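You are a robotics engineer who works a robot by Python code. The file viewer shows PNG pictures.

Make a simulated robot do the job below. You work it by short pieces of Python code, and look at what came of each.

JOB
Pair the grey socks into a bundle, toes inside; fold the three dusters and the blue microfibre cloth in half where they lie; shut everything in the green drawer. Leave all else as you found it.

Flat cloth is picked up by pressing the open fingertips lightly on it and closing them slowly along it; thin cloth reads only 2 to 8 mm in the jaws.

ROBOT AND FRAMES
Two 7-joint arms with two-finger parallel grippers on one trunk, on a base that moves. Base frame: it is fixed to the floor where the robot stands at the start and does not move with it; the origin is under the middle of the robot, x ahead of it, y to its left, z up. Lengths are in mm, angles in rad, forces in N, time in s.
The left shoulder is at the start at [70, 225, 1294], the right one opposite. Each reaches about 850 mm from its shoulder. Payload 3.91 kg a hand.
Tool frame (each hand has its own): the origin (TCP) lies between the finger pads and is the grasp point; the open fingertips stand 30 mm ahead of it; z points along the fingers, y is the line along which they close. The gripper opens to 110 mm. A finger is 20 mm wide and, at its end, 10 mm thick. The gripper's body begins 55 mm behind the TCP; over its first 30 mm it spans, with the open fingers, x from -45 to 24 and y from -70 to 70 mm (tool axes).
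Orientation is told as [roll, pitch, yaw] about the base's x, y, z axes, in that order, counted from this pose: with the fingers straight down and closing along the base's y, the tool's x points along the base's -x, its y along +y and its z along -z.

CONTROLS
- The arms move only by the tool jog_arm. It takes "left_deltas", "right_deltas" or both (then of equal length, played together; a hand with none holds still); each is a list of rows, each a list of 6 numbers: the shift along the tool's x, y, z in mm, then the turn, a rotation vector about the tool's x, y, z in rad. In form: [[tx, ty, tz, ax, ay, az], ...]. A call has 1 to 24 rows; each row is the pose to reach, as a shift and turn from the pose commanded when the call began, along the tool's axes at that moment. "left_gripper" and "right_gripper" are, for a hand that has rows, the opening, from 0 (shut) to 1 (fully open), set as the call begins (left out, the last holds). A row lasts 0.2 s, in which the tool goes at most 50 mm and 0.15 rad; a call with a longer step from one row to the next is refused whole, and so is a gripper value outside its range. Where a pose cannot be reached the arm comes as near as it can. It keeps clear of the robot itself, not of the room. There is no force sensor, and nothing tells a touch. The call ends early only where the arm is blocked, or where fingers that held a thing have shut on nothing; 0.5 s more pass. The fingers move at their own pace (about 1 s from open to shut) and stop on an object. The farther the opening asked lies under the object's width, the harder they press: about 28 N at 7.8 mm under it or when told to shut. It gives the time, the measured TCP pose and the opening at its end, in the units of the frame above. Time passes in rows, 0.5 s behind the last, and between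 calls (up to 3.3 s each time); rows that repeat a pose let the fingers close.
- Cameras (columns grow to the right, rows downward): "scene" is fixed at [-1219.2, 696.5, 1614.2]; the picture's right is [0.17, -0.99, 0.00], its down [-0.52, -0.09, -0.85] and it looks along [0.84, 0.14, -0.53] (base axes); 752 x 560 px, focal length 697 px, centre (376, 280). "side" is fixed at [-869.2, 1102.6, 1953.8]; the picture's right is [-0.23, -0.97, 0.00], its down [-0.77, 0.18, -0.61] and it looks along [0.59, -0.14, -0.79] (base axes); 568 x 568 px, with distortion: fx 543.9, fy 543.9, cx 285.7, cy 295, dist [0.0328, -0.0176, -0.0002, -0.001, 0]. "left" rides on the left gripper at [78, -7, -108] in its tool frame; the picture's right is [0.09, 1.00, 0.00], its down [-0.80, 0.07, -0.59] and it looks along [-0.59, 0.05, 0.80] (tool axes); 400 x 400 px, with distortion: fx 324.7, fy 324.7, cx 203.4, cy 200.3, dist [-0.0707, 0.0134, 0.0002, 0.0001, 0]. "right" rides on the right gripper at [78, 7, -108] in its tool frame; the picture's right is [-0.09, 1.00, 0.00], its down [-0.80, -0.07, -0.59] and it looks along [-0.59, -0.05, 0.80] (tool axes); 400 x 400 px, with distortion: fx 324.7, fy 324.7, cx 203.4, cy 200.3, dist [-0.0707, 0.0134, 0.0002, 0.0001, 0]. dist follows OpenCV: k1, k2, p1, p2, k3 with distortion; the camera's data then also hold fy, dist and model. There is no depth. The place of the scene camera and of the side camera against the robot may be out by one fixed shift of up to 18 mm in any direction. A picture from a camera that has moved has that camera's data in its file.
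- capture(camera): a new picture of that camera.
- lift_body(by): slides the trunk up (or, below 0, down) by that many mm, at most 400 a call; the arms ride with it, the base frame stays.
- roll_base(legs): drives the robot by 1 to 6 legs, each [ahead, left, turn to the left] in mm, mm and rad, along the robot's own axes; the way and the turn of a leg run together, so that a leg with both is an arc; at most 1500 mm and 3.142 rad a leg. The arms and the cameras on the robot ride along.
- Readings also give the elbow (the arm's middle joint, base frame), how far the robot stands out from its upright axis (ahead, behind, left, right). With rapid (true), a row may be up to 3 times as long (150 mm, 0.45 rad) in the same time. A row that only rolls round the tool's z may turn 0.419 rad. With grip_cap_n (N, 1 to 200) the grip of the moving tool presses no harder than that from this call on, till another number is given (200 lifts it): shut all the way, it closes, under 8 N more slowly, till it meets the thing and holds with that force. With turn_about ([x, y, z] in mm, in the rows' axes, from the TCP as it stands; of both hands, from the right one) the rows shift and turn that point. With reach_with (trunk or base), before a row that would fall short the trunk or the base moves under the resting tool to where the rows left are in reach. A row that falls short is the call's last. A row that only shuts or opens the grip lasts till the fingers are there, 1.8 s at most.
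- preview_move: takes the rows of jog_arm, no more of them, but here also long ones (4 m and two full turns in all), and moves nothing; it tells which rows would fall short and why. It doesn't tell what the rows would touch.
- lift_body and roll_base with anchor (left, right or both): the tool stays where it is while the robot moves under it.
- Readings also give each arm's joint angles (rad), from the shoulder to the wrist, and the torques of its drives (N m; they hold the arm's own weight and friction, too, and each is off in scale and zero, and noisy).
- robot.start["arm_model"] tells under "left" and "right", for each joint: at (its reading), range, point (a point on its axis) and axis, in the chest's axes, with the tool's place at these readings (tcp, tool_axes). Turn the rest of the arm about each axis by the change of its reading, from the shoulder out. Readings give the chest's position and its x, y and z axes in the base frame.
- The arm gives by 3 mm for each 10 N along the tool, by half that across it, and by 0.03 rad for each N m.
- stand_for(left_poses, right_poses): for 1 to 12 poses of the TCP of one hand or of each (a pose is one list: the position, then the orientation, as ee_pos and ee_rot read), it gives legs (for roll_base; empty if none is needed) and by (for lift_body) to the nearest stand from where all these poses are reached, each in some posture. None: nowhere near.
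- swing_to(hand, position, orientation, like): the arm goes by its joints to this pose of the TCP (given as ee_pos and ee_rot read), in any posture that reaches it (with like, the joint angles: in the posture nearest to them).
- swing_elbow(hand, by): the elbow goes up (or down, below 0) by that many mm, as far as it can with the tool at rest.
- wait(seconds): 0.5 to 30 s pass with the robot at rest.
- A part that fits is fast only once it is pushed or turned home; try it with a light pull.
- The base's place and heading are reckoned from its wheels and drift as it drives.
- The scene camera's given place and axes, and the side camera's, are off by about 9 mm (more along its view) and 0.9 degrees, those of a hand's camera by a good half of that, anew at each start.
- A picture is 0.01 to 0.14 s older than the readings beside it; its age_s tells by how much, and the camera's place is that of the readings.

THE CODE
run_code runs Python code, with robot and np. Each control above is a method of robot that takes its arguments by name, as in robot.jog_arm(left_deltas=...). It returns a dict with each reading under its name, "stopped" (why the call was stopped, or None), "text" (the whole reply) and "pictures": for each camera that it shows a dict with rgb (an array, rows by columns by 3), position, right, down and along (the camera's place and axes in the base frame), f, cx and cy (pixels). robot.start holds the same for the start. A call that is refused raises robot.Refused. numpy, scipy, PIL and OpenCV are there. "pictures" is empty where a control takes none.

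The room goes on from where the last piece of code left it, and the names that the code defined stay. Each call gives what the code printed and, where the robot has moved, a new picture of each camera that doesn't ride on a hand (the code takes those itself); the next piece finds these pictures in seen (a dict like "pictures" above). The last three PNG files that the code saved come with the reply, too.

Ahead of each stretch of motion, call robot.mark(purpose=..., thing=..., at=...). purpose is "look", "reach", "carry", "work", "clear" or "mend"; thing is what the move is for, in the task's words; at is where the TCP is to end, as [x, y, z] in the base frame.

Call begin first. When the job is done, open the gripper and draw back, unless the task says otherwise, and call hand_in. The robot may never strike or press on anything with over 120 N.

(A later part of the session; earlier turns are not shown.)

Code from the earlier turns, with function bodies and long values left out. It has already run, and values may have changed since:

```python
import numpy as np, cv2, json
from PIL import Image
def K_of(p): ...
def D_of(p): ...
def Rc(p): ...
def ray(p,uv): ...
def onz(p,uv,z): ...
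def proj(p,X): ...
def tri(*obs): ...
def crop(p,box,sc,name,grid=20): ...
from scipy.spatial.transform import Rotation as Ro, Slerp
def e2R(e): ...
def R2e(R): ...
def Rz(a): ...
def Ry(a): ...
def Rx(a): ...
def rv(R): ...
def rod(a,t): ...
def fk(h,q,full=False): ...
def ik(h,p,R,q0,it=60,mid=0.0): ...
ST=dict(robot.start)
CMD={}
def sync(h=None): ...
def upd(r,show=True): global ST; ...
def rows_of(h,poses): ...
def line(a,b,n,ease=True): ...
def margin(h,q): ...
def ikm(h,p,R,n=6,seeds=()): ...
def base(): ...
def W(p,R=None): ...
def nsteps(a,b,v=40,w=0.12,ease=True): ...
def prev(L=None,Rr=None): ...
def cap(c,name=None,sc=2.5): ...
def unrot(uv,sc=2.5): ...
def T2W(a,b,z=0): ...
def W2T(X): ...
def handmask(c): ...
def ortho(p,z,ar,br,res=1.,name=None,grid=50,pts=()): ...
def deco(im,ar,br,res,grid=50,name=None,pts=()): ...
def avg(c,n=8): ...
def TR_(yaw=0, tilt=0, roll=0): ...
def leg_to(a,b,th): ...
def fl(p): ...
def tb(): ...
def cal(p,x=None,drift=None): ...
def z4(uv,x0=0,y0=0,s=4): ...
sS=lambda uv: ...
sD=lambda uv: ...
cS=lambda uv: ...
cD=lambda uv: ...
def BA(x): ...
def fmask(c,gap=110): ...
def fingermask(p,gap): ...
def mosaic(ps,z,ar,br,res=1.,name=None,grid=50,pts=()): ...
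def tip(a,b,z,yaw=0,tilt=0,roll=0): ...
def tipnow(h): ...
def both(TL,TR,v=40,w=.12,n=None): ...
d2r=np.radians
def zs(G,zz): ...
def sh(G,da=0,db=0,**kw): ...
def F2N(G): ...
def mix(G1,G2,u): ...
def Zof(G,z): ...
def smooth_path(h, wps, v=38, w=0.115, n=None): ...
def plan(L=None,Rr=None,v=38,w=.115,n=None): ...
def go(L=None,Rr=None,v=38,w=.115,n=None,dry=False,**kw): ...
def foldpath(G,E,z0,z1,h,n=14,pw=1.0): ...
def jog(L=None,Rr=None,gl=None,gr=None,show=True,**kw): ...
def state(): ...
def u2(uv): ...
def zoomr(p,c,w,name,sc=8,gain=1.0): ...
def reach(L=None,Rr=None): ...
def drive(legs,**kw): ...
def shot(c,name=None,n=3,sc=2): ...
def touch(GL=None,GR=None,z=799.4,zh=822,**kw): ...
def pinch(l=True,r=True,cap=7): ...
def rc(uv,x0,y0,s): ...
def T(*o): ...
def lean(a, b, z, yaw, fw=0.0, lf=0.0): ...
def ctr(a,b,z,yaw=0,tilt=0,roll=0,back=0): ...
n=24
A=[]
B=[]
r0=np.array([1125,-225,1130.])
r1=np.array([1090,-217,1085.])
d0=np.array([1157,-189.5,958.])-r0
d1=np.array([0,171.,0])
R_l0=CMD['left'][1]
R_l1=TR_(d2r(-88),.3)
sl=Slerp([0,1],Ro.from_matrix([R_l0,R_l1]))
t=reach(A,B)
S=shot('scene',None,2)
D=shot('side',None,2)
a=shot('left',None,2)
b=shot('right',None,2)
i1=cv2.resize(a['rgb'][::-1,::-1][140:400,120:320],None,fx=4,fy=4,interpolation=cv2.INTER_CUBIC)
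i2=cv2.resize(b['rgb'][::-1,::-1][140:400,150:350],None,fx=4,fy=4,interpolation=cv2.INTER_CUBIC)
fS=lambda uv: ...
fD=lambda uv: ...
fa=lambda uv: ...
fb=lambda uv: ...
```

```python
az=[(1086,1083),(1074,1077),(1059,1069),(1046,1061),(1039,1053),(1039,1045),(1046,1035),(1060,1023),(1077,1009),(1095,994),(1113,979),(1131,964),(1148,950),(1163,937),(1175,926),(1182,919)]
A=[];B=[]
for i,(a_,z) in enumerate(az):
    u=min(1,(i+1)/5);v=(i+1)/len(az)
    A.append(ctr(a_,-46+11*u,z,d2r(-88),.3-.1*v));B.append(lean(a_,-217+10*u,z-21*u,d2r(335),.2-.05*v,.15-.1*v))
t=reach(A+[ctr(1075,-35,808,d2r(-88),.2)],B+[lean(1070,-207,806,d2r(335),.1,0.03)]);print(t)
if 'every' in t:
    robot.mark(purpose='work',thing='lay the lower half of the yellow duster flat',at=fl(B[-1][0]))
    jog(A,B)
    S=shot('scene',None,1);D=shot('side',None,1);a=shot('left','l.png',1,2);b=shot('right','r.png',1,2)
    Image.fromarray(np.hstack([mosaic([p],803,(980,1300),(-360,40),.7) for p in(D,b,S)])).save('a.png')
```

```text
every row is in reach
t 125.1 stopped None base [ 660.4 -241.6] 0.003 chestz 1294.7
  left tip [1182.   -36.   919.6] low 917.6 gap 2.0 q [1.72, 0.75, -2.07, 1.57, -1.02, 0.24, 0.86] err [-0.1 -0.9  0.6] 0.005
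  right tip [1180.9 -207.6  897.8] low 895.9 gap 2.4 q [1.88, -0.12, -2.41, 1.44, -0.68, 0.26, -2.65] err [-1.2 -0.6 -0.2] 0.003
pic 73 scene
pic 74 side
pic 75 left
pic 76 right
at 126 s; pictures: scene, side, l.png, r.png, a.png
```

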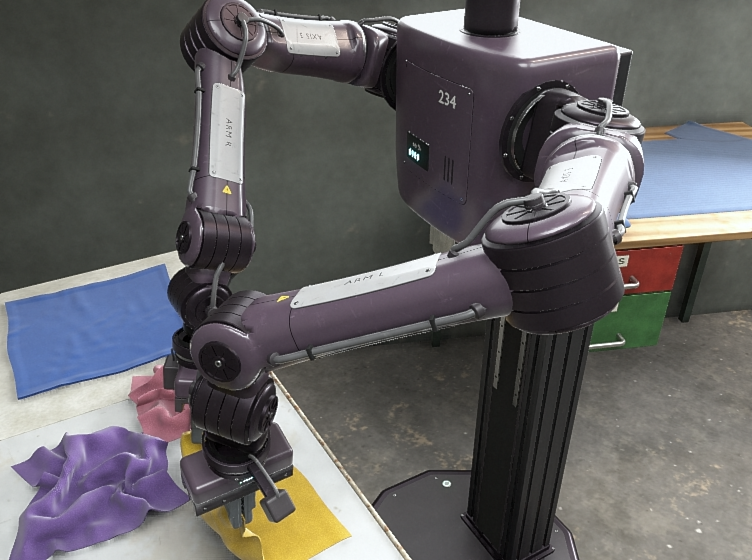

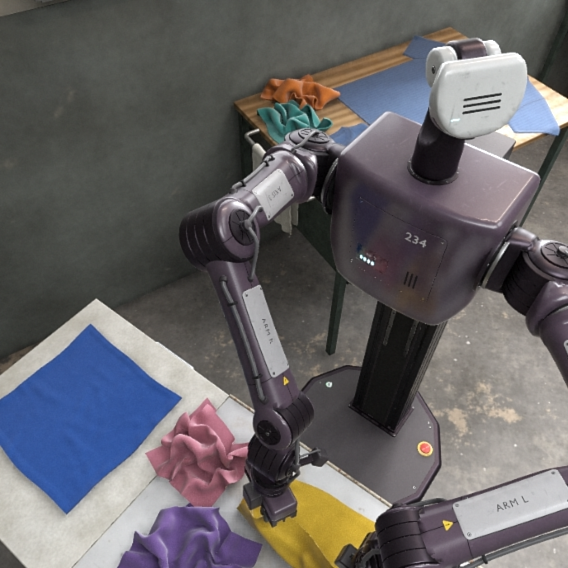

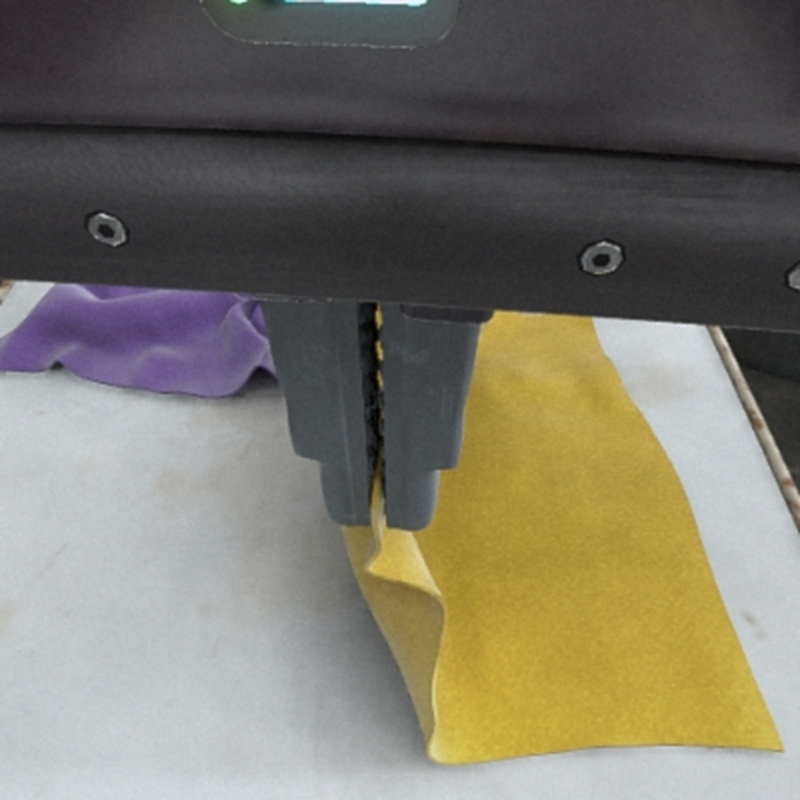

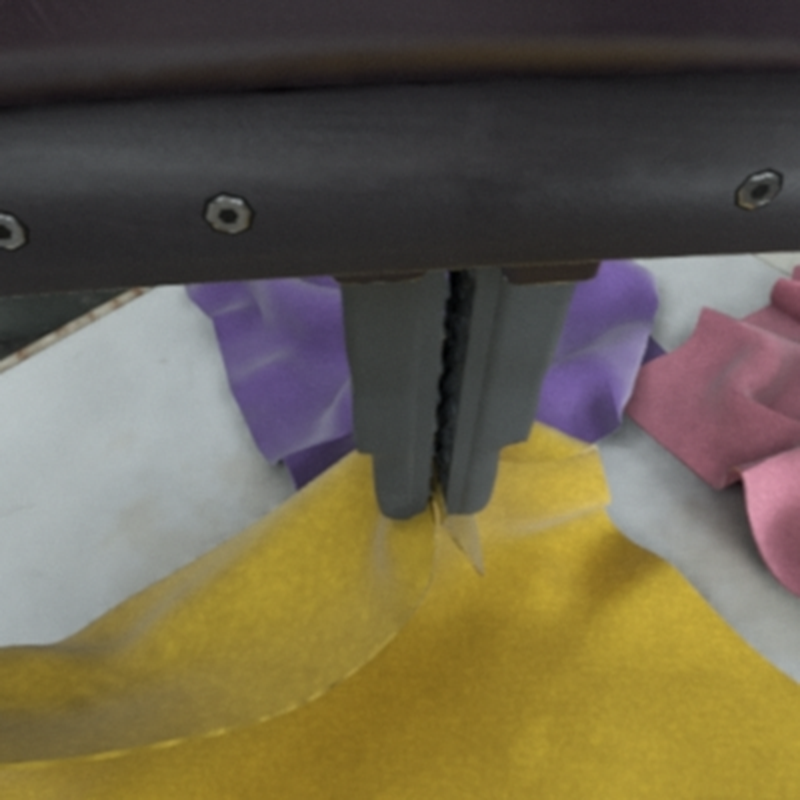

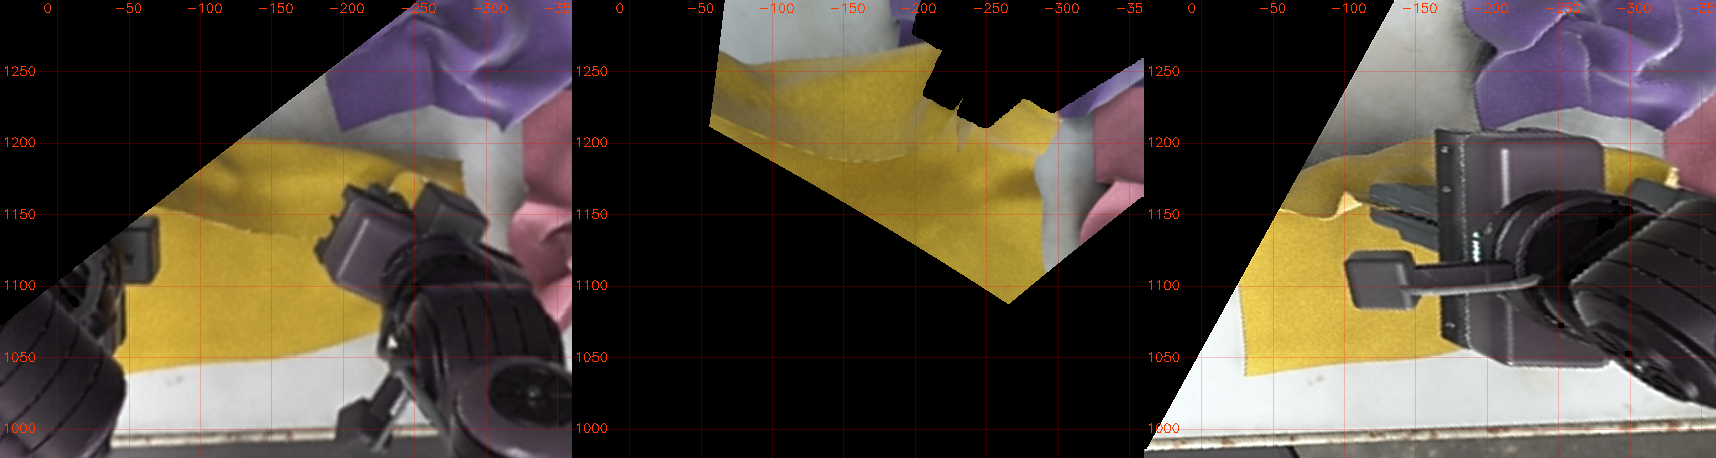

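```python
A=[];B=[]
path=[(.05,.03),(.16,.10),(.30,.19),(.45,.30),(.6,.43),(.74,.57),(.86,.72),(.95,.86),(1,.96),(1,1)]
for u,v in path:
    A.append(ctr(1182+(1058-1182)*u,-35-17*u,919+(811-919)*v,d2r(-88+4*u),.2-.05*u))
    B.append(lean(1182+(1083-1182)*u,-207-22*u,898+(809-898)*v,d2r(335+19*u),.15-.05*u,.05-.05*u))
t=reach(A,B);print(t)
if 'every' in t:
    robot.mark(purpose='work',thing='fold the yellow duster in half',at=fl(B[-1][0]))
    jog(A,B)
    S=shot('scene',None,1);D=shot('side',None,1);a=shot('left','l.png',1,2);b=shot('right','r.png',1,2)
    Image.fromarray(np.hstack([mosaic(p,803,(980,1260),(-360,40),.5) for p in([D],[b,a])])).save('a.png')
```

```text
every row is in reach
t 128.7 stopped None base [ 660.4 -241.6] 0.003 chestz 1295.7
  left tip [1058.2  -53.   811. ] low 809.4 gap 2.0 q [1.5, 0.84, -2.17, 1.86, -0.81, -0.15, 1.03] err [ 0.  -0.9 -0.1] 0.007
  right tip [1082.4 -229.6  809.2] low 808.2 gap 2.4 q [1.74, -0.16, -2.48, 1.59, -0.64, 0.05, -2.86] err [-0.5 -0.7  0.2] 0.003
pic 77 scene
pic 78 side
pic 79 left
pic 80 right
at 129 s; pictures: scene, side, l.png, r.png, a.png
```

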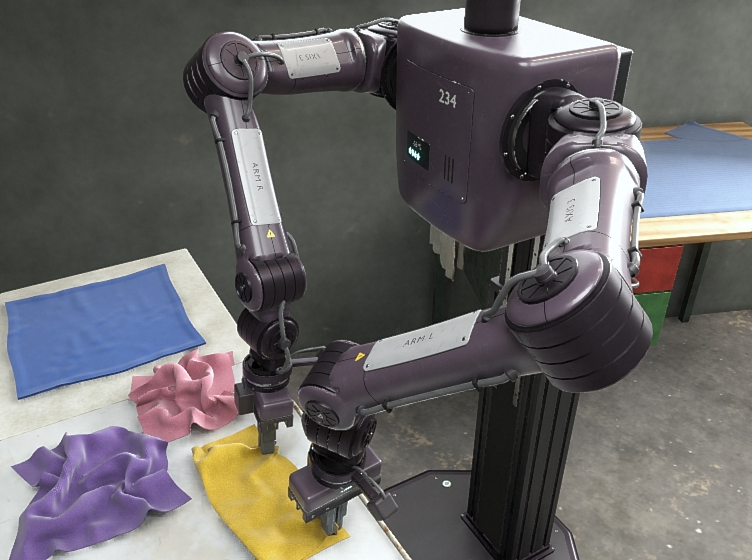

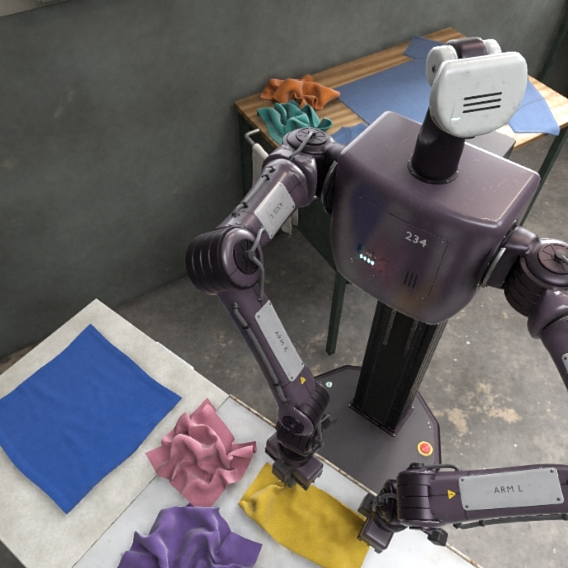

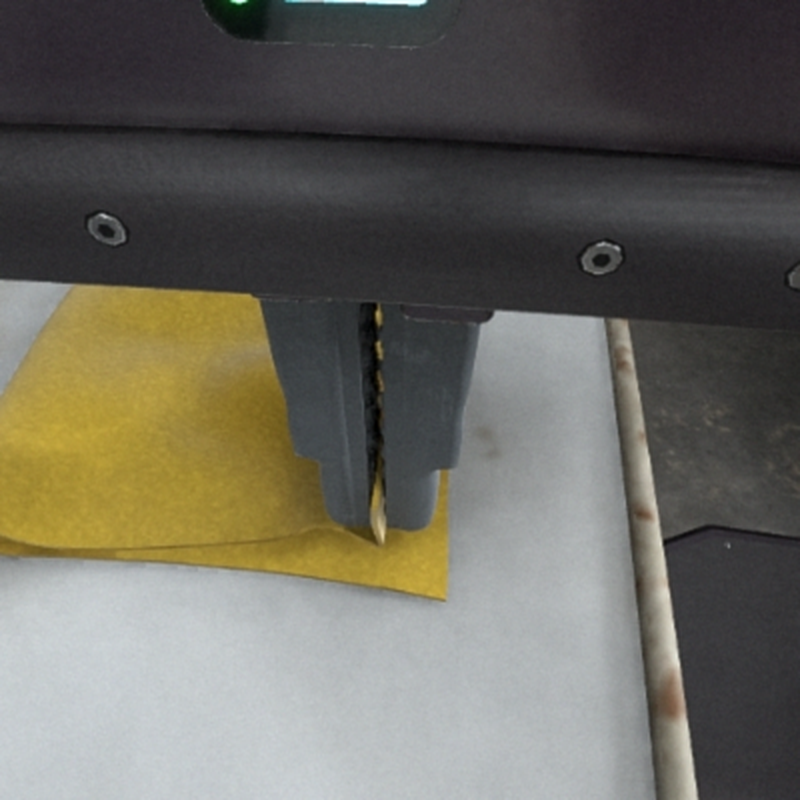

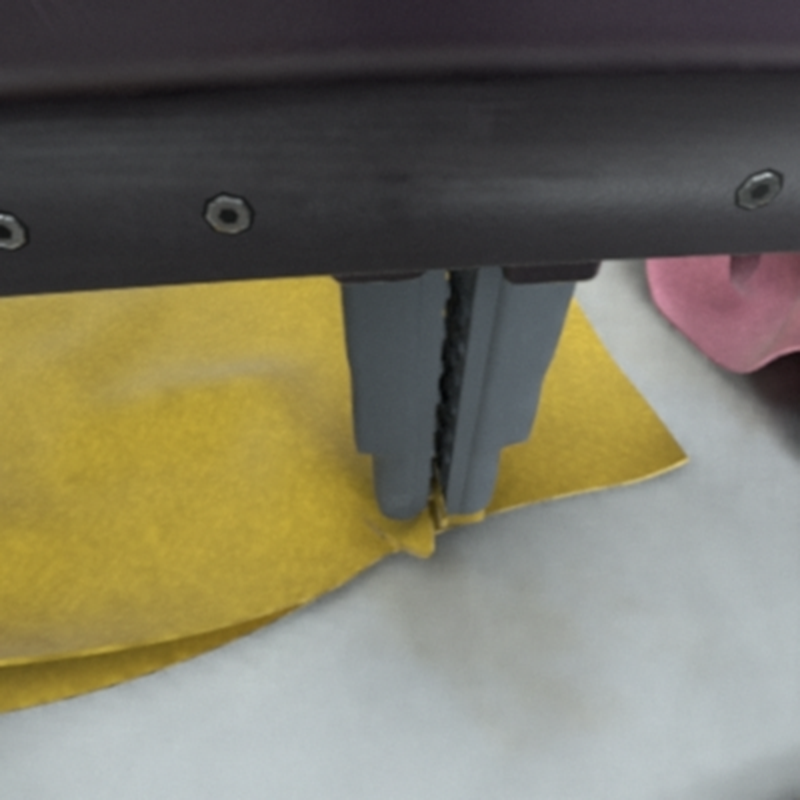

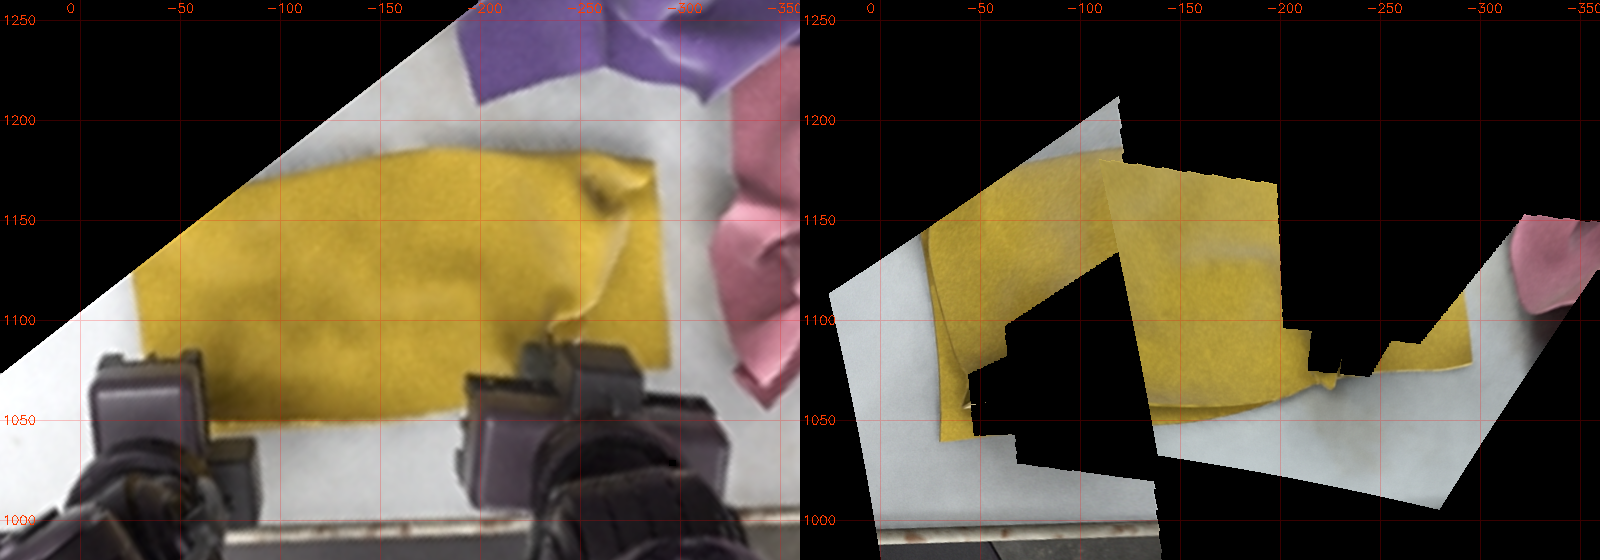

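```python
robot.mark(purpose='clear',thing='corners of the yellow duster',at=fl(lean(1084,-248,803,d2r(354),.1,0)[0]))
jog([ctr(1056,-48,810,d2r(-84),.15),ctr(1055,-46,809,d2r(-84),.15)],[lean(1083,-227,806,d2r(354),.1,0),lean(1083,-226,803.3,d2r(354),.1,0)],show=True)
jog([ctr(1055-s,-46,809.5,d2r(-84),.15) for s in(5,12,15,15)],[lean(1083+.05*s,-226-s,803.3,d2r(354),.1,0) for s in(8,18,23,24)],gl=36/110,gr=48/110,grip_cap_n=200)
a=shot('left','l.png',1,2);b=shot('right','r.png',1,2)
```

```text
t 129.6 stopped None base [ 660.4 -241.6] 0.003 chestz 1294.9
  left tip [1054.5  -47.2  809.9] low 808.4 gap 2.0 q [1.48, 0.86, -2.14, 1.86, -0.83, -0.15, 1.01] err [-0.4 -1.2  0.9] 0.002
  right tip [1082.4 -226.6  805.1] low 804.0 gap 2.4 q [1.73, -0.17, -2.49, 1.57, -0.64, 0.05, -2.86] err [-0.6 -0.6  1.7] 0.002
t 130.8 stopped None base [ 660.4 -241.6] 0.003 chestz 1294.8
  left tip [1039.6  -46.7  809.4] low 807.9 gap 36.0 q [1.47, 0.89, -2.15, 1.9, -0.83, -0.18, 1.02] err [-0.4 -0.7 -0.1] 0.003
  right tip [1083.  -250.1  804.1] low 802.9 gap 48.0 q [1.74, -0.12, -2.52, 1.62, -0.62, 0.03, -2.88] err [-1.2 -0.   0.8] 0.003
pic 81 left
pic 82 right
at 131 s; pictures: scene, side, l.png, r.png
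```

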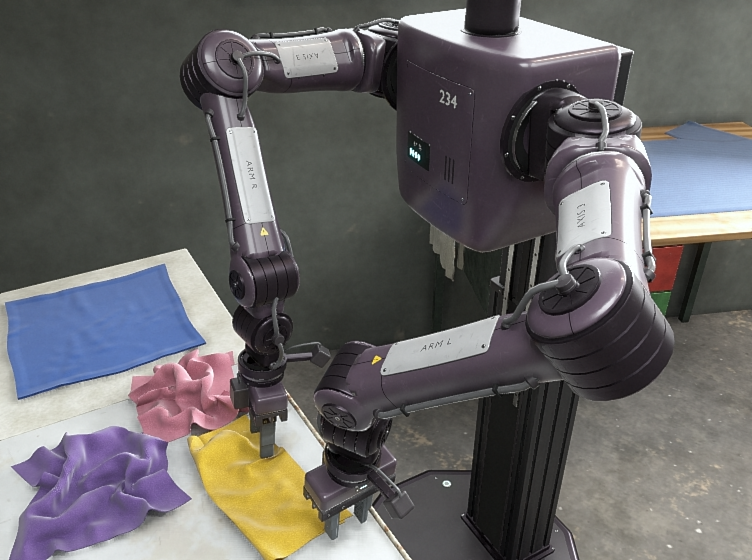

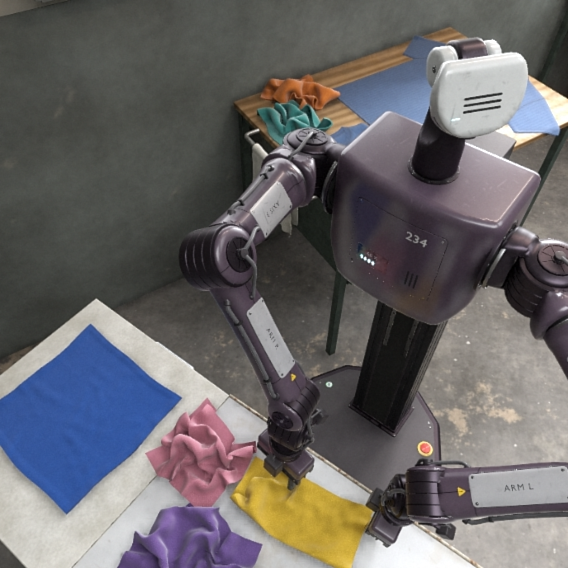

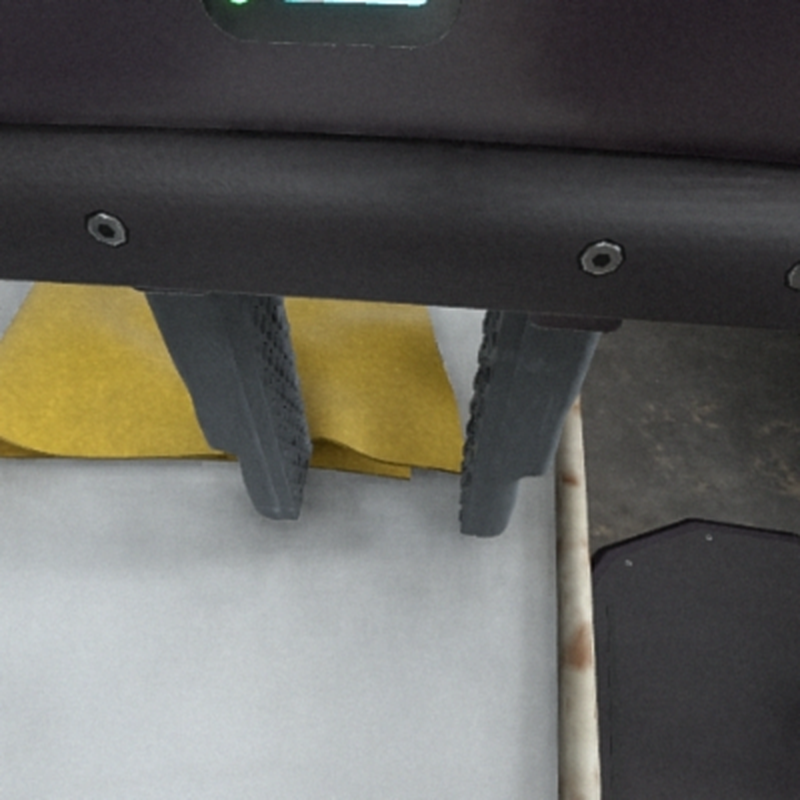

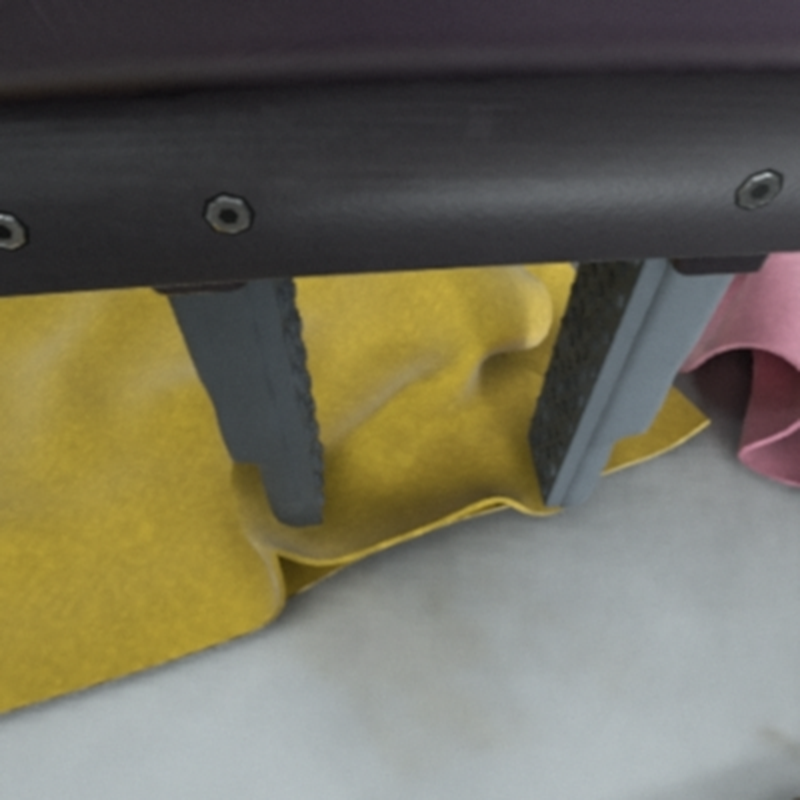

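```python
go([ctr(1036,-42,850,d2r(-84),.15),ctr(1030,-30,930,d2r(-70),.1)],[lean(1080,-250,845,d2r(354),.1,0),lean(1035,-265,915,d2r(350),.0,0)],gl=60/110,gr=60/110)
S=shot('scene',None,2);D=shot('side',None,2);a=shot('left','l.png',2,2);b=shot('right','r.png',2,2)
Image.fromarray(np.hstack([mosaic(p,803,(980,1260),(-380,20),.5) for p in([D],[b,a])])).save('a.png')
```

```text
t 132.3 stopped None base [ 660.4 -241.6] 0.003 chestz 1295.3
  left tip [1028.9  -30.2  930.2] low 929.1 gap 60.0 q [1.73, 1.06, -2.03, 2.19, -1.16, -0.11, 1.43] err [-1.2 -0.2  0.1] 0.004
  right tip [1034.2 -265.9  915.4] low 915.4 gap 60.0 q [2.03, 0.06, -2.35, 1.96, -0.73, 0.17, -2.74] err [-0.9 -0.9  0.4] 0.003
pic 83 scene
pic 84 side
pic 85 left
pic 86 right
at 132 s; pictures: scene, side, l.png, r.png, a.png
```

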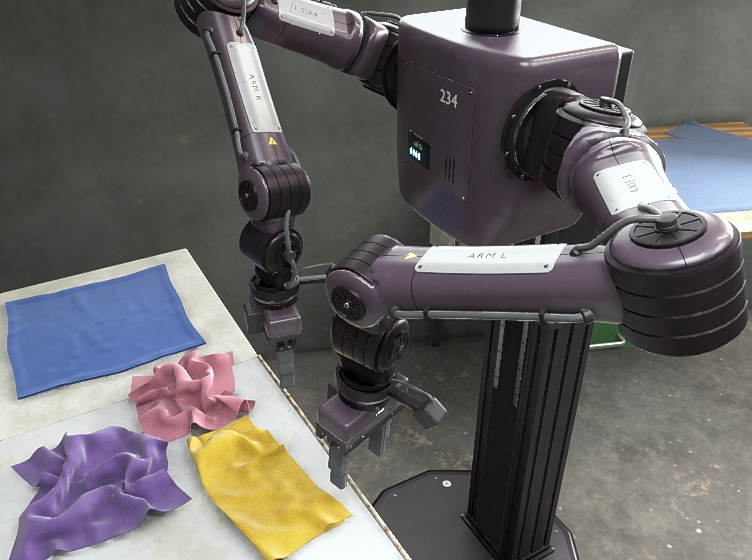

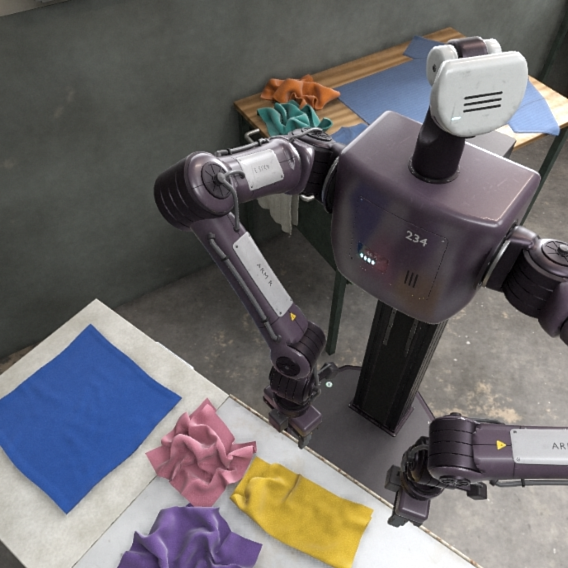

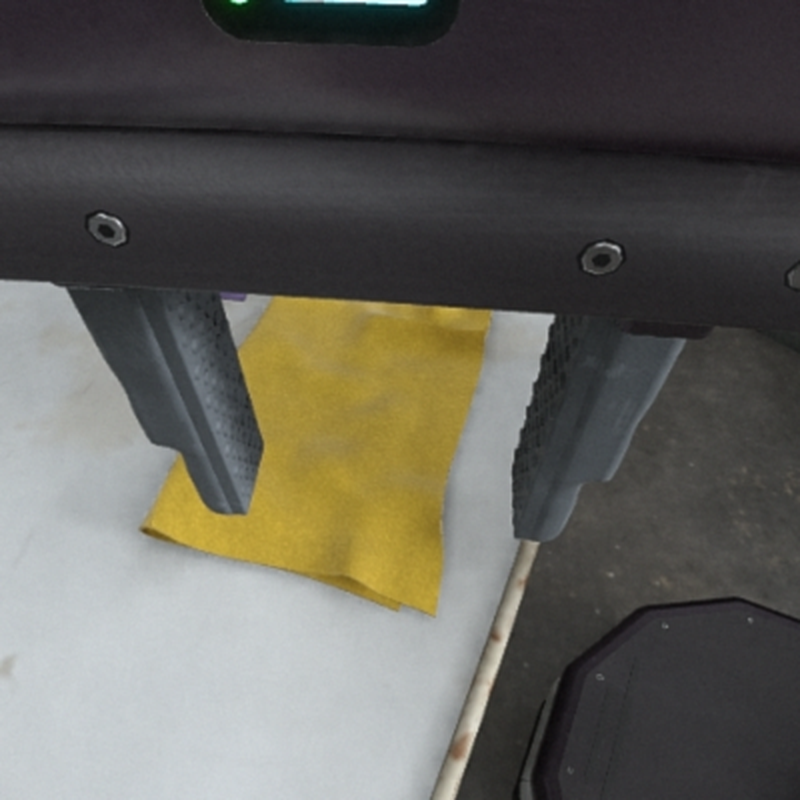

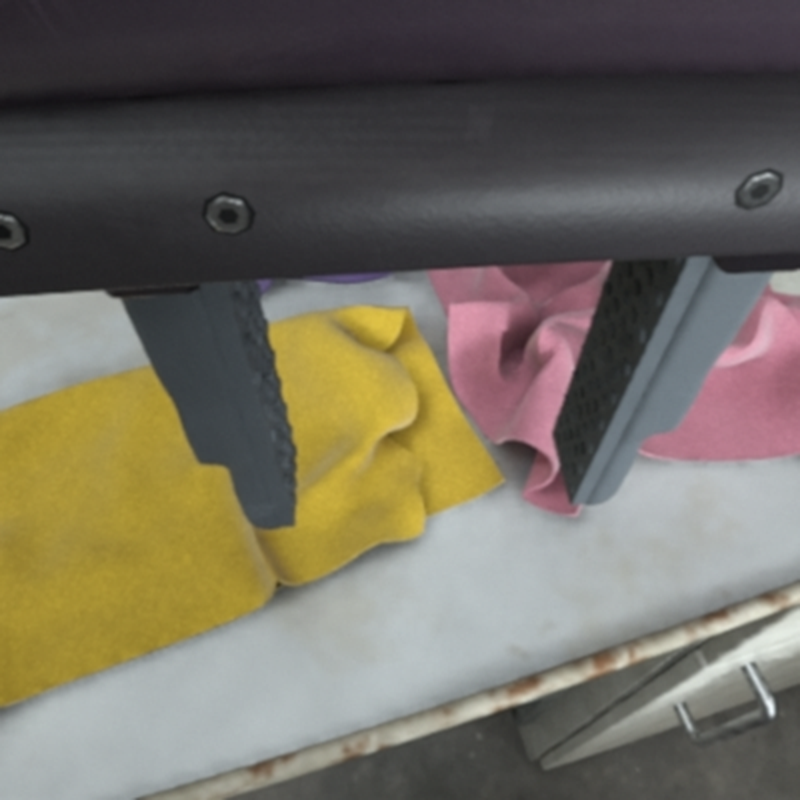

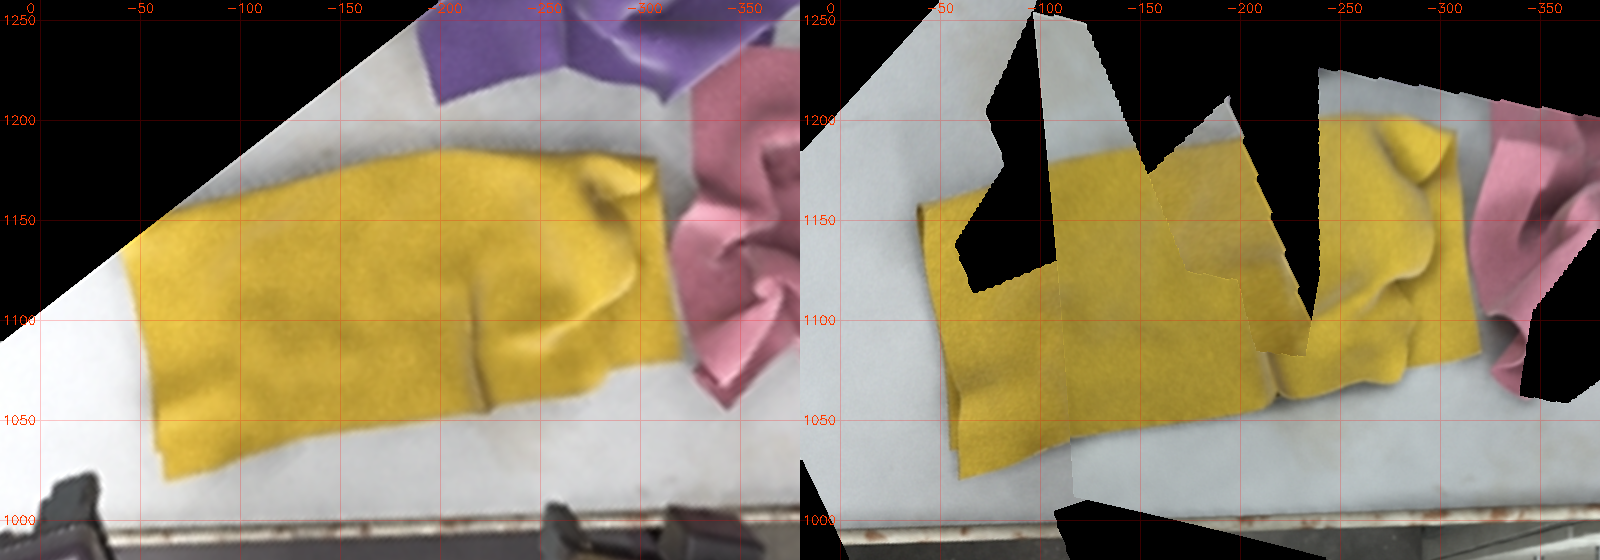

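```python
S=shot('scene',None,6);D=shot('side',None,6);b=shot('right',None,6)
crop(S,(180,400,310,500),9,'a.png');crop(D,(222,445,322,535),11,'b.png')
Image.fromarray(cv2.resize(b['rgb'][::-1,::-1][140:320,110:290],None,fx=6,fy=6,interpolation=cv2.INTER_CUBIC)).save('c.png')
```

```text
pic 87 scene
pic 88 side
pic 89 right
at 132 s; pictures: a.png, b.png, c.png
```

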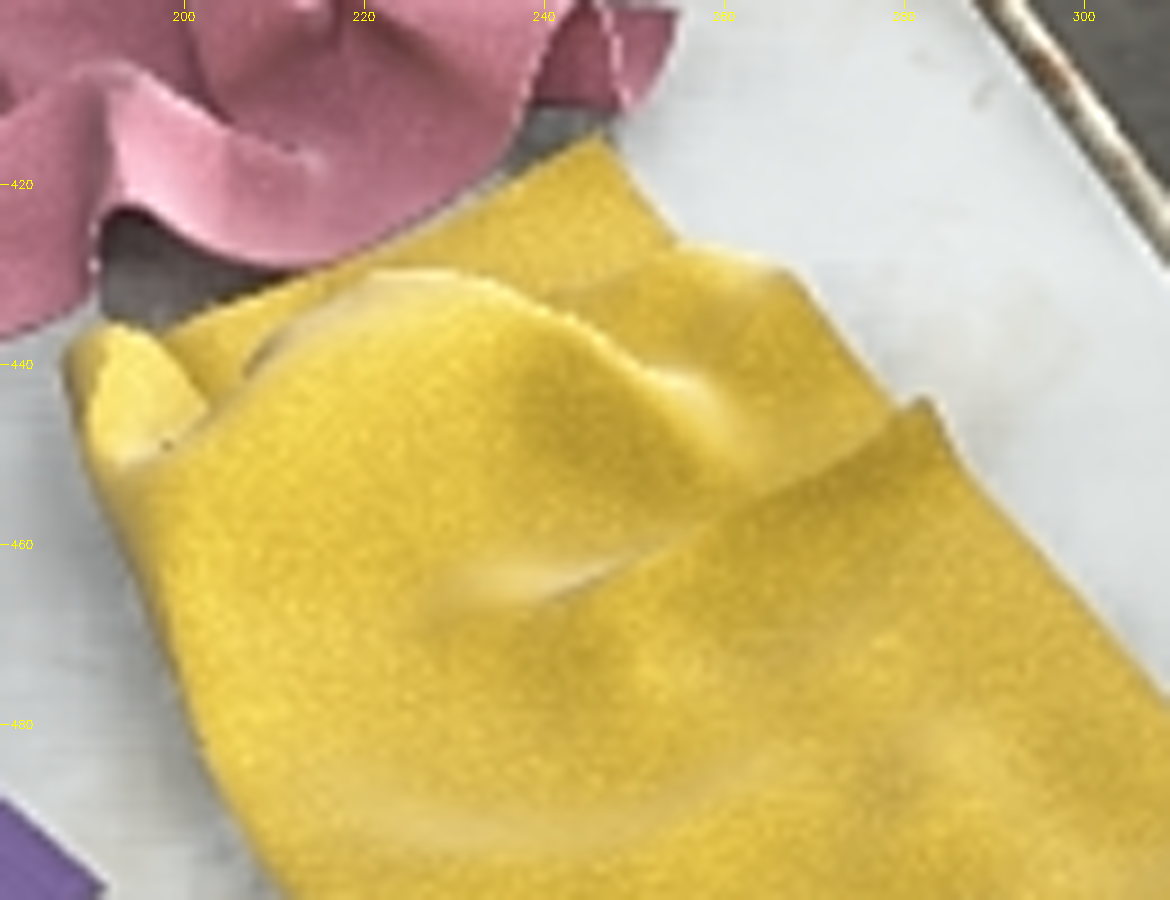

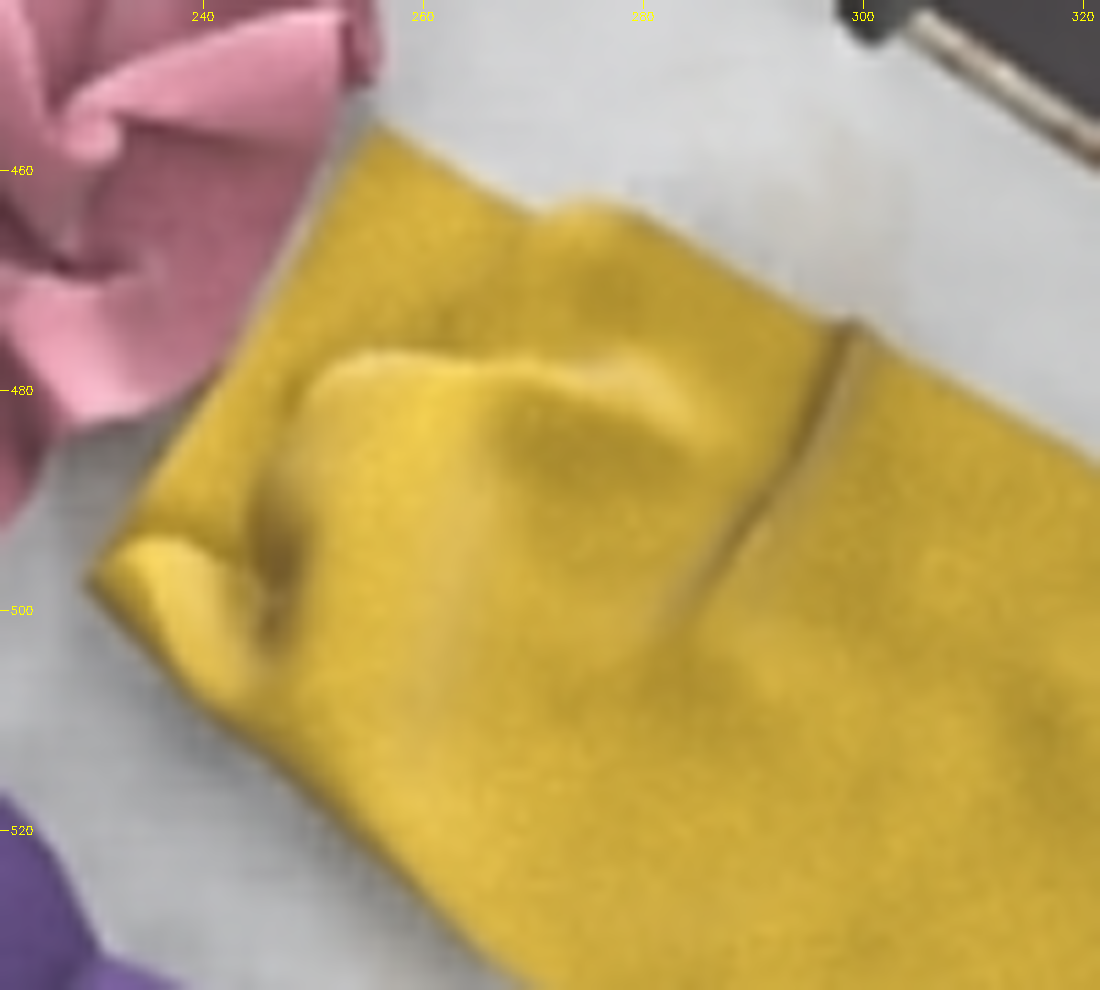

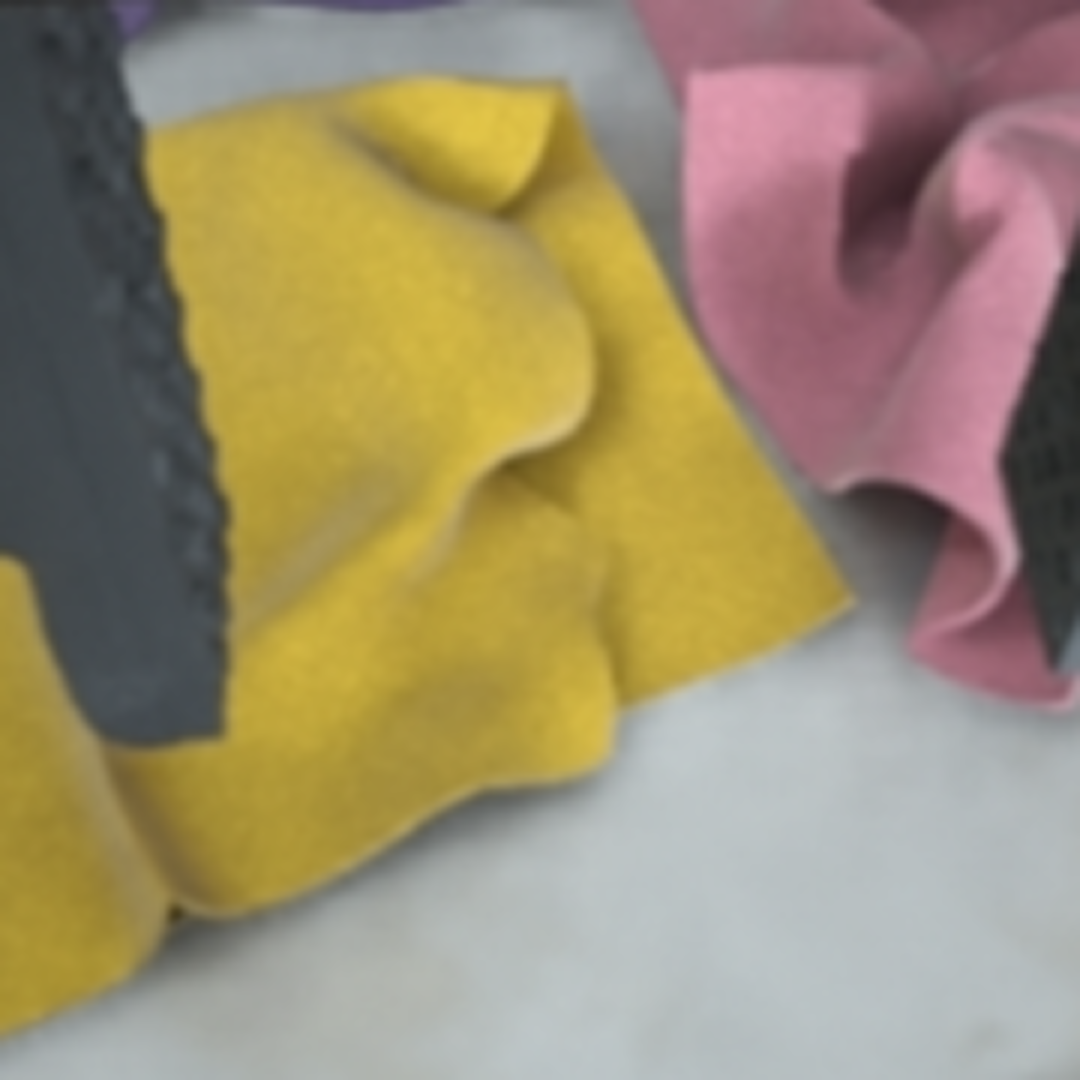

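```python
fS=lambda uv:z4(uv,180,400,9);fD=lambda uv:z4(uv,222,445,11);fb=lambda uv:rc(uv,110,140,6)
print('ridge end',T((S,fS((928,400))),(D,fD((852,320))),(b,fb((175,905)))))
print('Y4',T((S,fS((600,133))),(D,fD((378,122))),(b,fb((855,600)))))
print('corner',T((S,fS((690,243))),(D,fD((560,203))),(b,fb((610,765)))))
print('edge arch',T((S,fS((790,270))),(D,fD((640,212))),(b,fb((480,790)))))
print('big arch',T((S,fS((420,270))),(D,fD((350,358))),(b,fb((585,410)))))
print('crease',T((S,fS((110,325))),(D,fD((140,545))),(b,fb((560,85)))))
print('ridge mid',T((S,fS((745,502))),(D,fD((770,490)))))
```

```text
ridge end (array([1058., -221.,  817.]), [1.0, 1.2, 0.8])
Y4 (array([1081., -319.,  808.]), [0.7, 0.5, 0.6])
corner (array([1072., -282.,  805.]), [5.4, 1.0, 4.7])
edge arch (array([1065., -263.,  814.]), [0.4, 3.4, 3.0])
big arch (array([1121., -292.,  814.]), [2.0, 0.8, 2.5])
crease (array([1174., -300.,  822.]), [1.3, 1.2, 1.8])
ridge mid (array([1092., -215.,  814.]), [0.2, 0.2])
at 132 s; pictures: none, as the robot has not moved
```

```python
def swing(h,P,like=None):
    kw=dict(hand=h,position=fl(P[0]),orientation=fl(R2e(P[1])))
    if like is not None: kw['like']=fl(like)
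    r=robot.swing_to(**kw);upd(r,False);CMD[h]=(np.array(P[0]),P[1]);state()
    if r['stopped'] or np.linalg.norm(np.array(r[h+'_ee_pos'])-P[0])>3: sync(h)
    return r
def chestT(P):
    C=np.array(ST['chest axes']).T;c=np.array(ST['chest position']);return C.T@(P[0]-c),C.T@P[1]
RS=ctr(1030,-345,885,d2r(30),.75)
q,e1,e2=ik('right',*chestT(RS),[1.2,1.0,-1.7,2.0,-.7,-.5,1.8],mid=.1);print(q.round(2),e1,e2)
robot.mark(purpose='mend',thing='tucked corner of the yellow duster',at=fl(RS[0]))
swing('right',RS,q)
GL=dict(a=1064.,b=-220.,yaw=d2r(-2),tilt=.08)
robot.mark(purpose='mend',thing='ridge in the top layer of the yellow duster',at=fl(Zof(GL,806)[0]))
go([Zof(sh(GL,-10,40,yaw=d2r(-15)),880),Zof(GL,838)],None,gl=24/110)
a=shot('left','l.png',2,2);b=shot('right','r.png',2,2)
```

```text
[ 0.7   1.18 -1.72  2.32  0.19 -0.78  1.05] 7.612854222050468e-06 5.3279978768266603e-08
t 137.7 stopped None base [ 660.4 -241.6] 0.003 chestz 1294.7
  left tip [1029.2  -31.9  930.5] low 929.4 gap 60.0 q [1.73, 1.05, -2.03, 2.18, -1.16, -0.1, 1.43] err [-0.9 -1.9  0.4] 0.003
  right tip [1029.3 -344.8  884.8] low 878.0 gap 60.0 q [0.65, 1.18, -1.68, 2.33, 0.18, -0.79, 1.04] err [-0.7  0.3 -0.2] 0.003
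t 141.5 stopped None base [ 660.4 -241.6] 0.003 chestz 1295.1
  left tip [1073.1 -220.5  839.4] low 838.6 gap 24.0 q [1.39, 0.27, -1.9, 1.66, -1.19, -0.29, 2.9] err [ 1.  -0.3  0.8] 0.005
  right tip [1030.  -345.4  885.1] low 878.3 gap 60.0 q [0.65, 1.18, -1.68, 2.33, 0.19, -0.79, 1.04] err [-0.  -0.4  0.1] 0.004
pic 90 left
pic 91 right
at 142 s; pictures: scene, side, l.png, r.png
```

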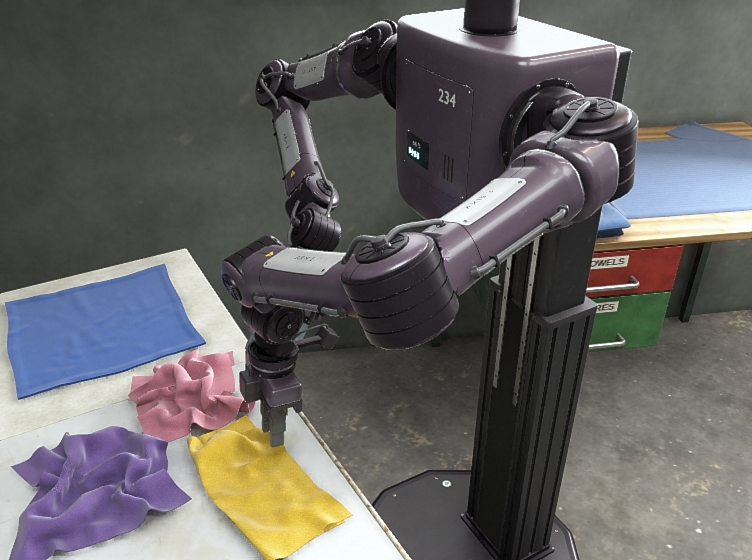

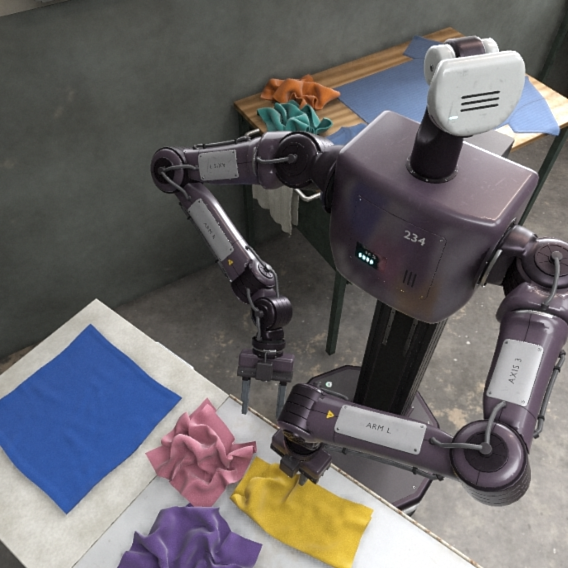

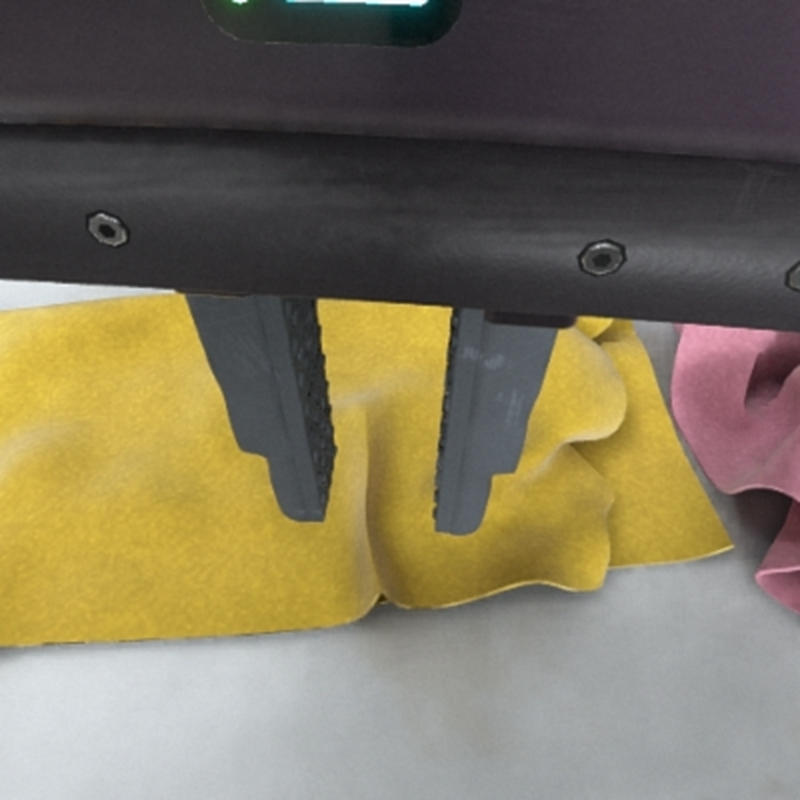

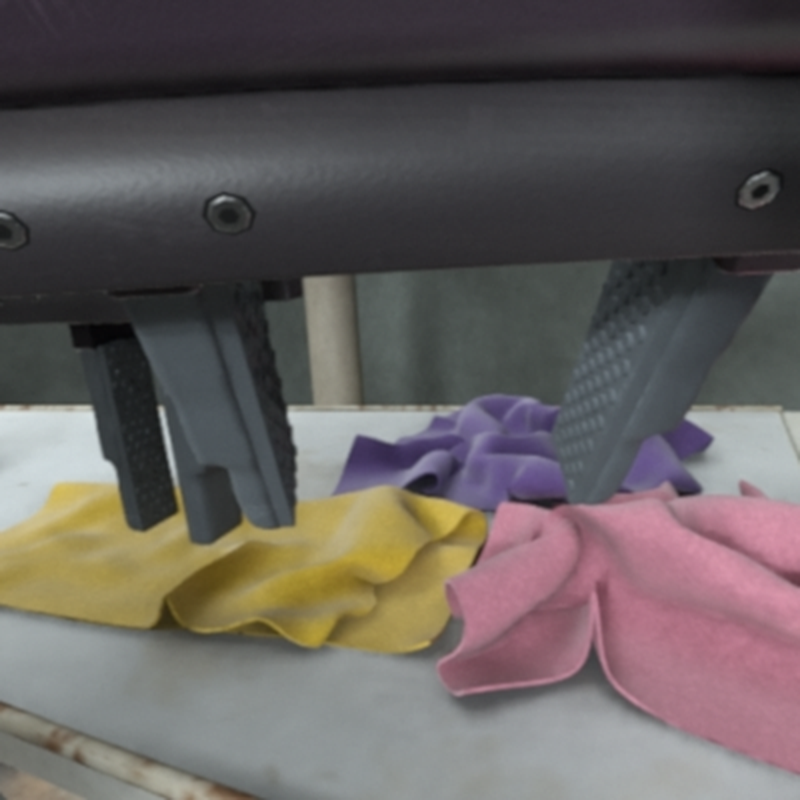

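```python
GL=dict(a=1065.,b=-219.,yaw=d2r(-2),tilt=.08)
jog(zs(GL,[826,814,807,804.6]),None,show=False)
pinch(True,False,7)
if ST['left_finger_gap']>1.5:
    jog([tip(a_,b_,z,d2r(-2-y),.08,-r_) for a_,b_,z,y,r_ in[(1066,-217,812,0,0),(1068,-210,826,1,.03),(1072,-201,842,2,.07),(1078,-193,857,3,.12),(1084,-187,869,4,.16),(1088,-184,876,5,.2)]],None,gl=0,grip_cap_n=15)
a=shot('left','l.png',1,2);b=shot('right','r.png',1,2)
```

```text
t 145.3 stopped None base [ 660.4 -241.6] 0.003 chestz 1295.1
  left tip [1073.1 -219.3  805.4] low 804.6 gap 2.6 q [1.32, 0.25, -1.93, 1.58, -1.13, -0.32, 2.84] err [ 0.1 -0.3  0.2] 0.008
  right tip [1030.  -345.6  885.1] low 878.3 gap 60.0 q [0.65, 1.18, -1.68, 2.33, 0.19, -0.79, 1.04] err [-0.  -0.5  0.1] 0.004
t 147.1 stopped None base [ 660.4 -241.6] 0.003 chestz 1294.3
  left tip [1095.7 -185.4  877.2] low 875.2 gap 2.4 q [1.45, 0.58, -1.85, 1.79, -1.04, -0.15, 2.6] err [-0.2 -0.5  0.6] 0.003
  right tip [1030.1 -345.4  885.1] low 878.3 gap 60.0 q [0.66, 1.18, -1.67, 2.33, 0.18, -0.79, 1.04] err [ 0.  -0.3  0.1] 0.004
pic 92 left
pic 93 right
at 147 s; pictures: scene, side, l.png, r.png
```

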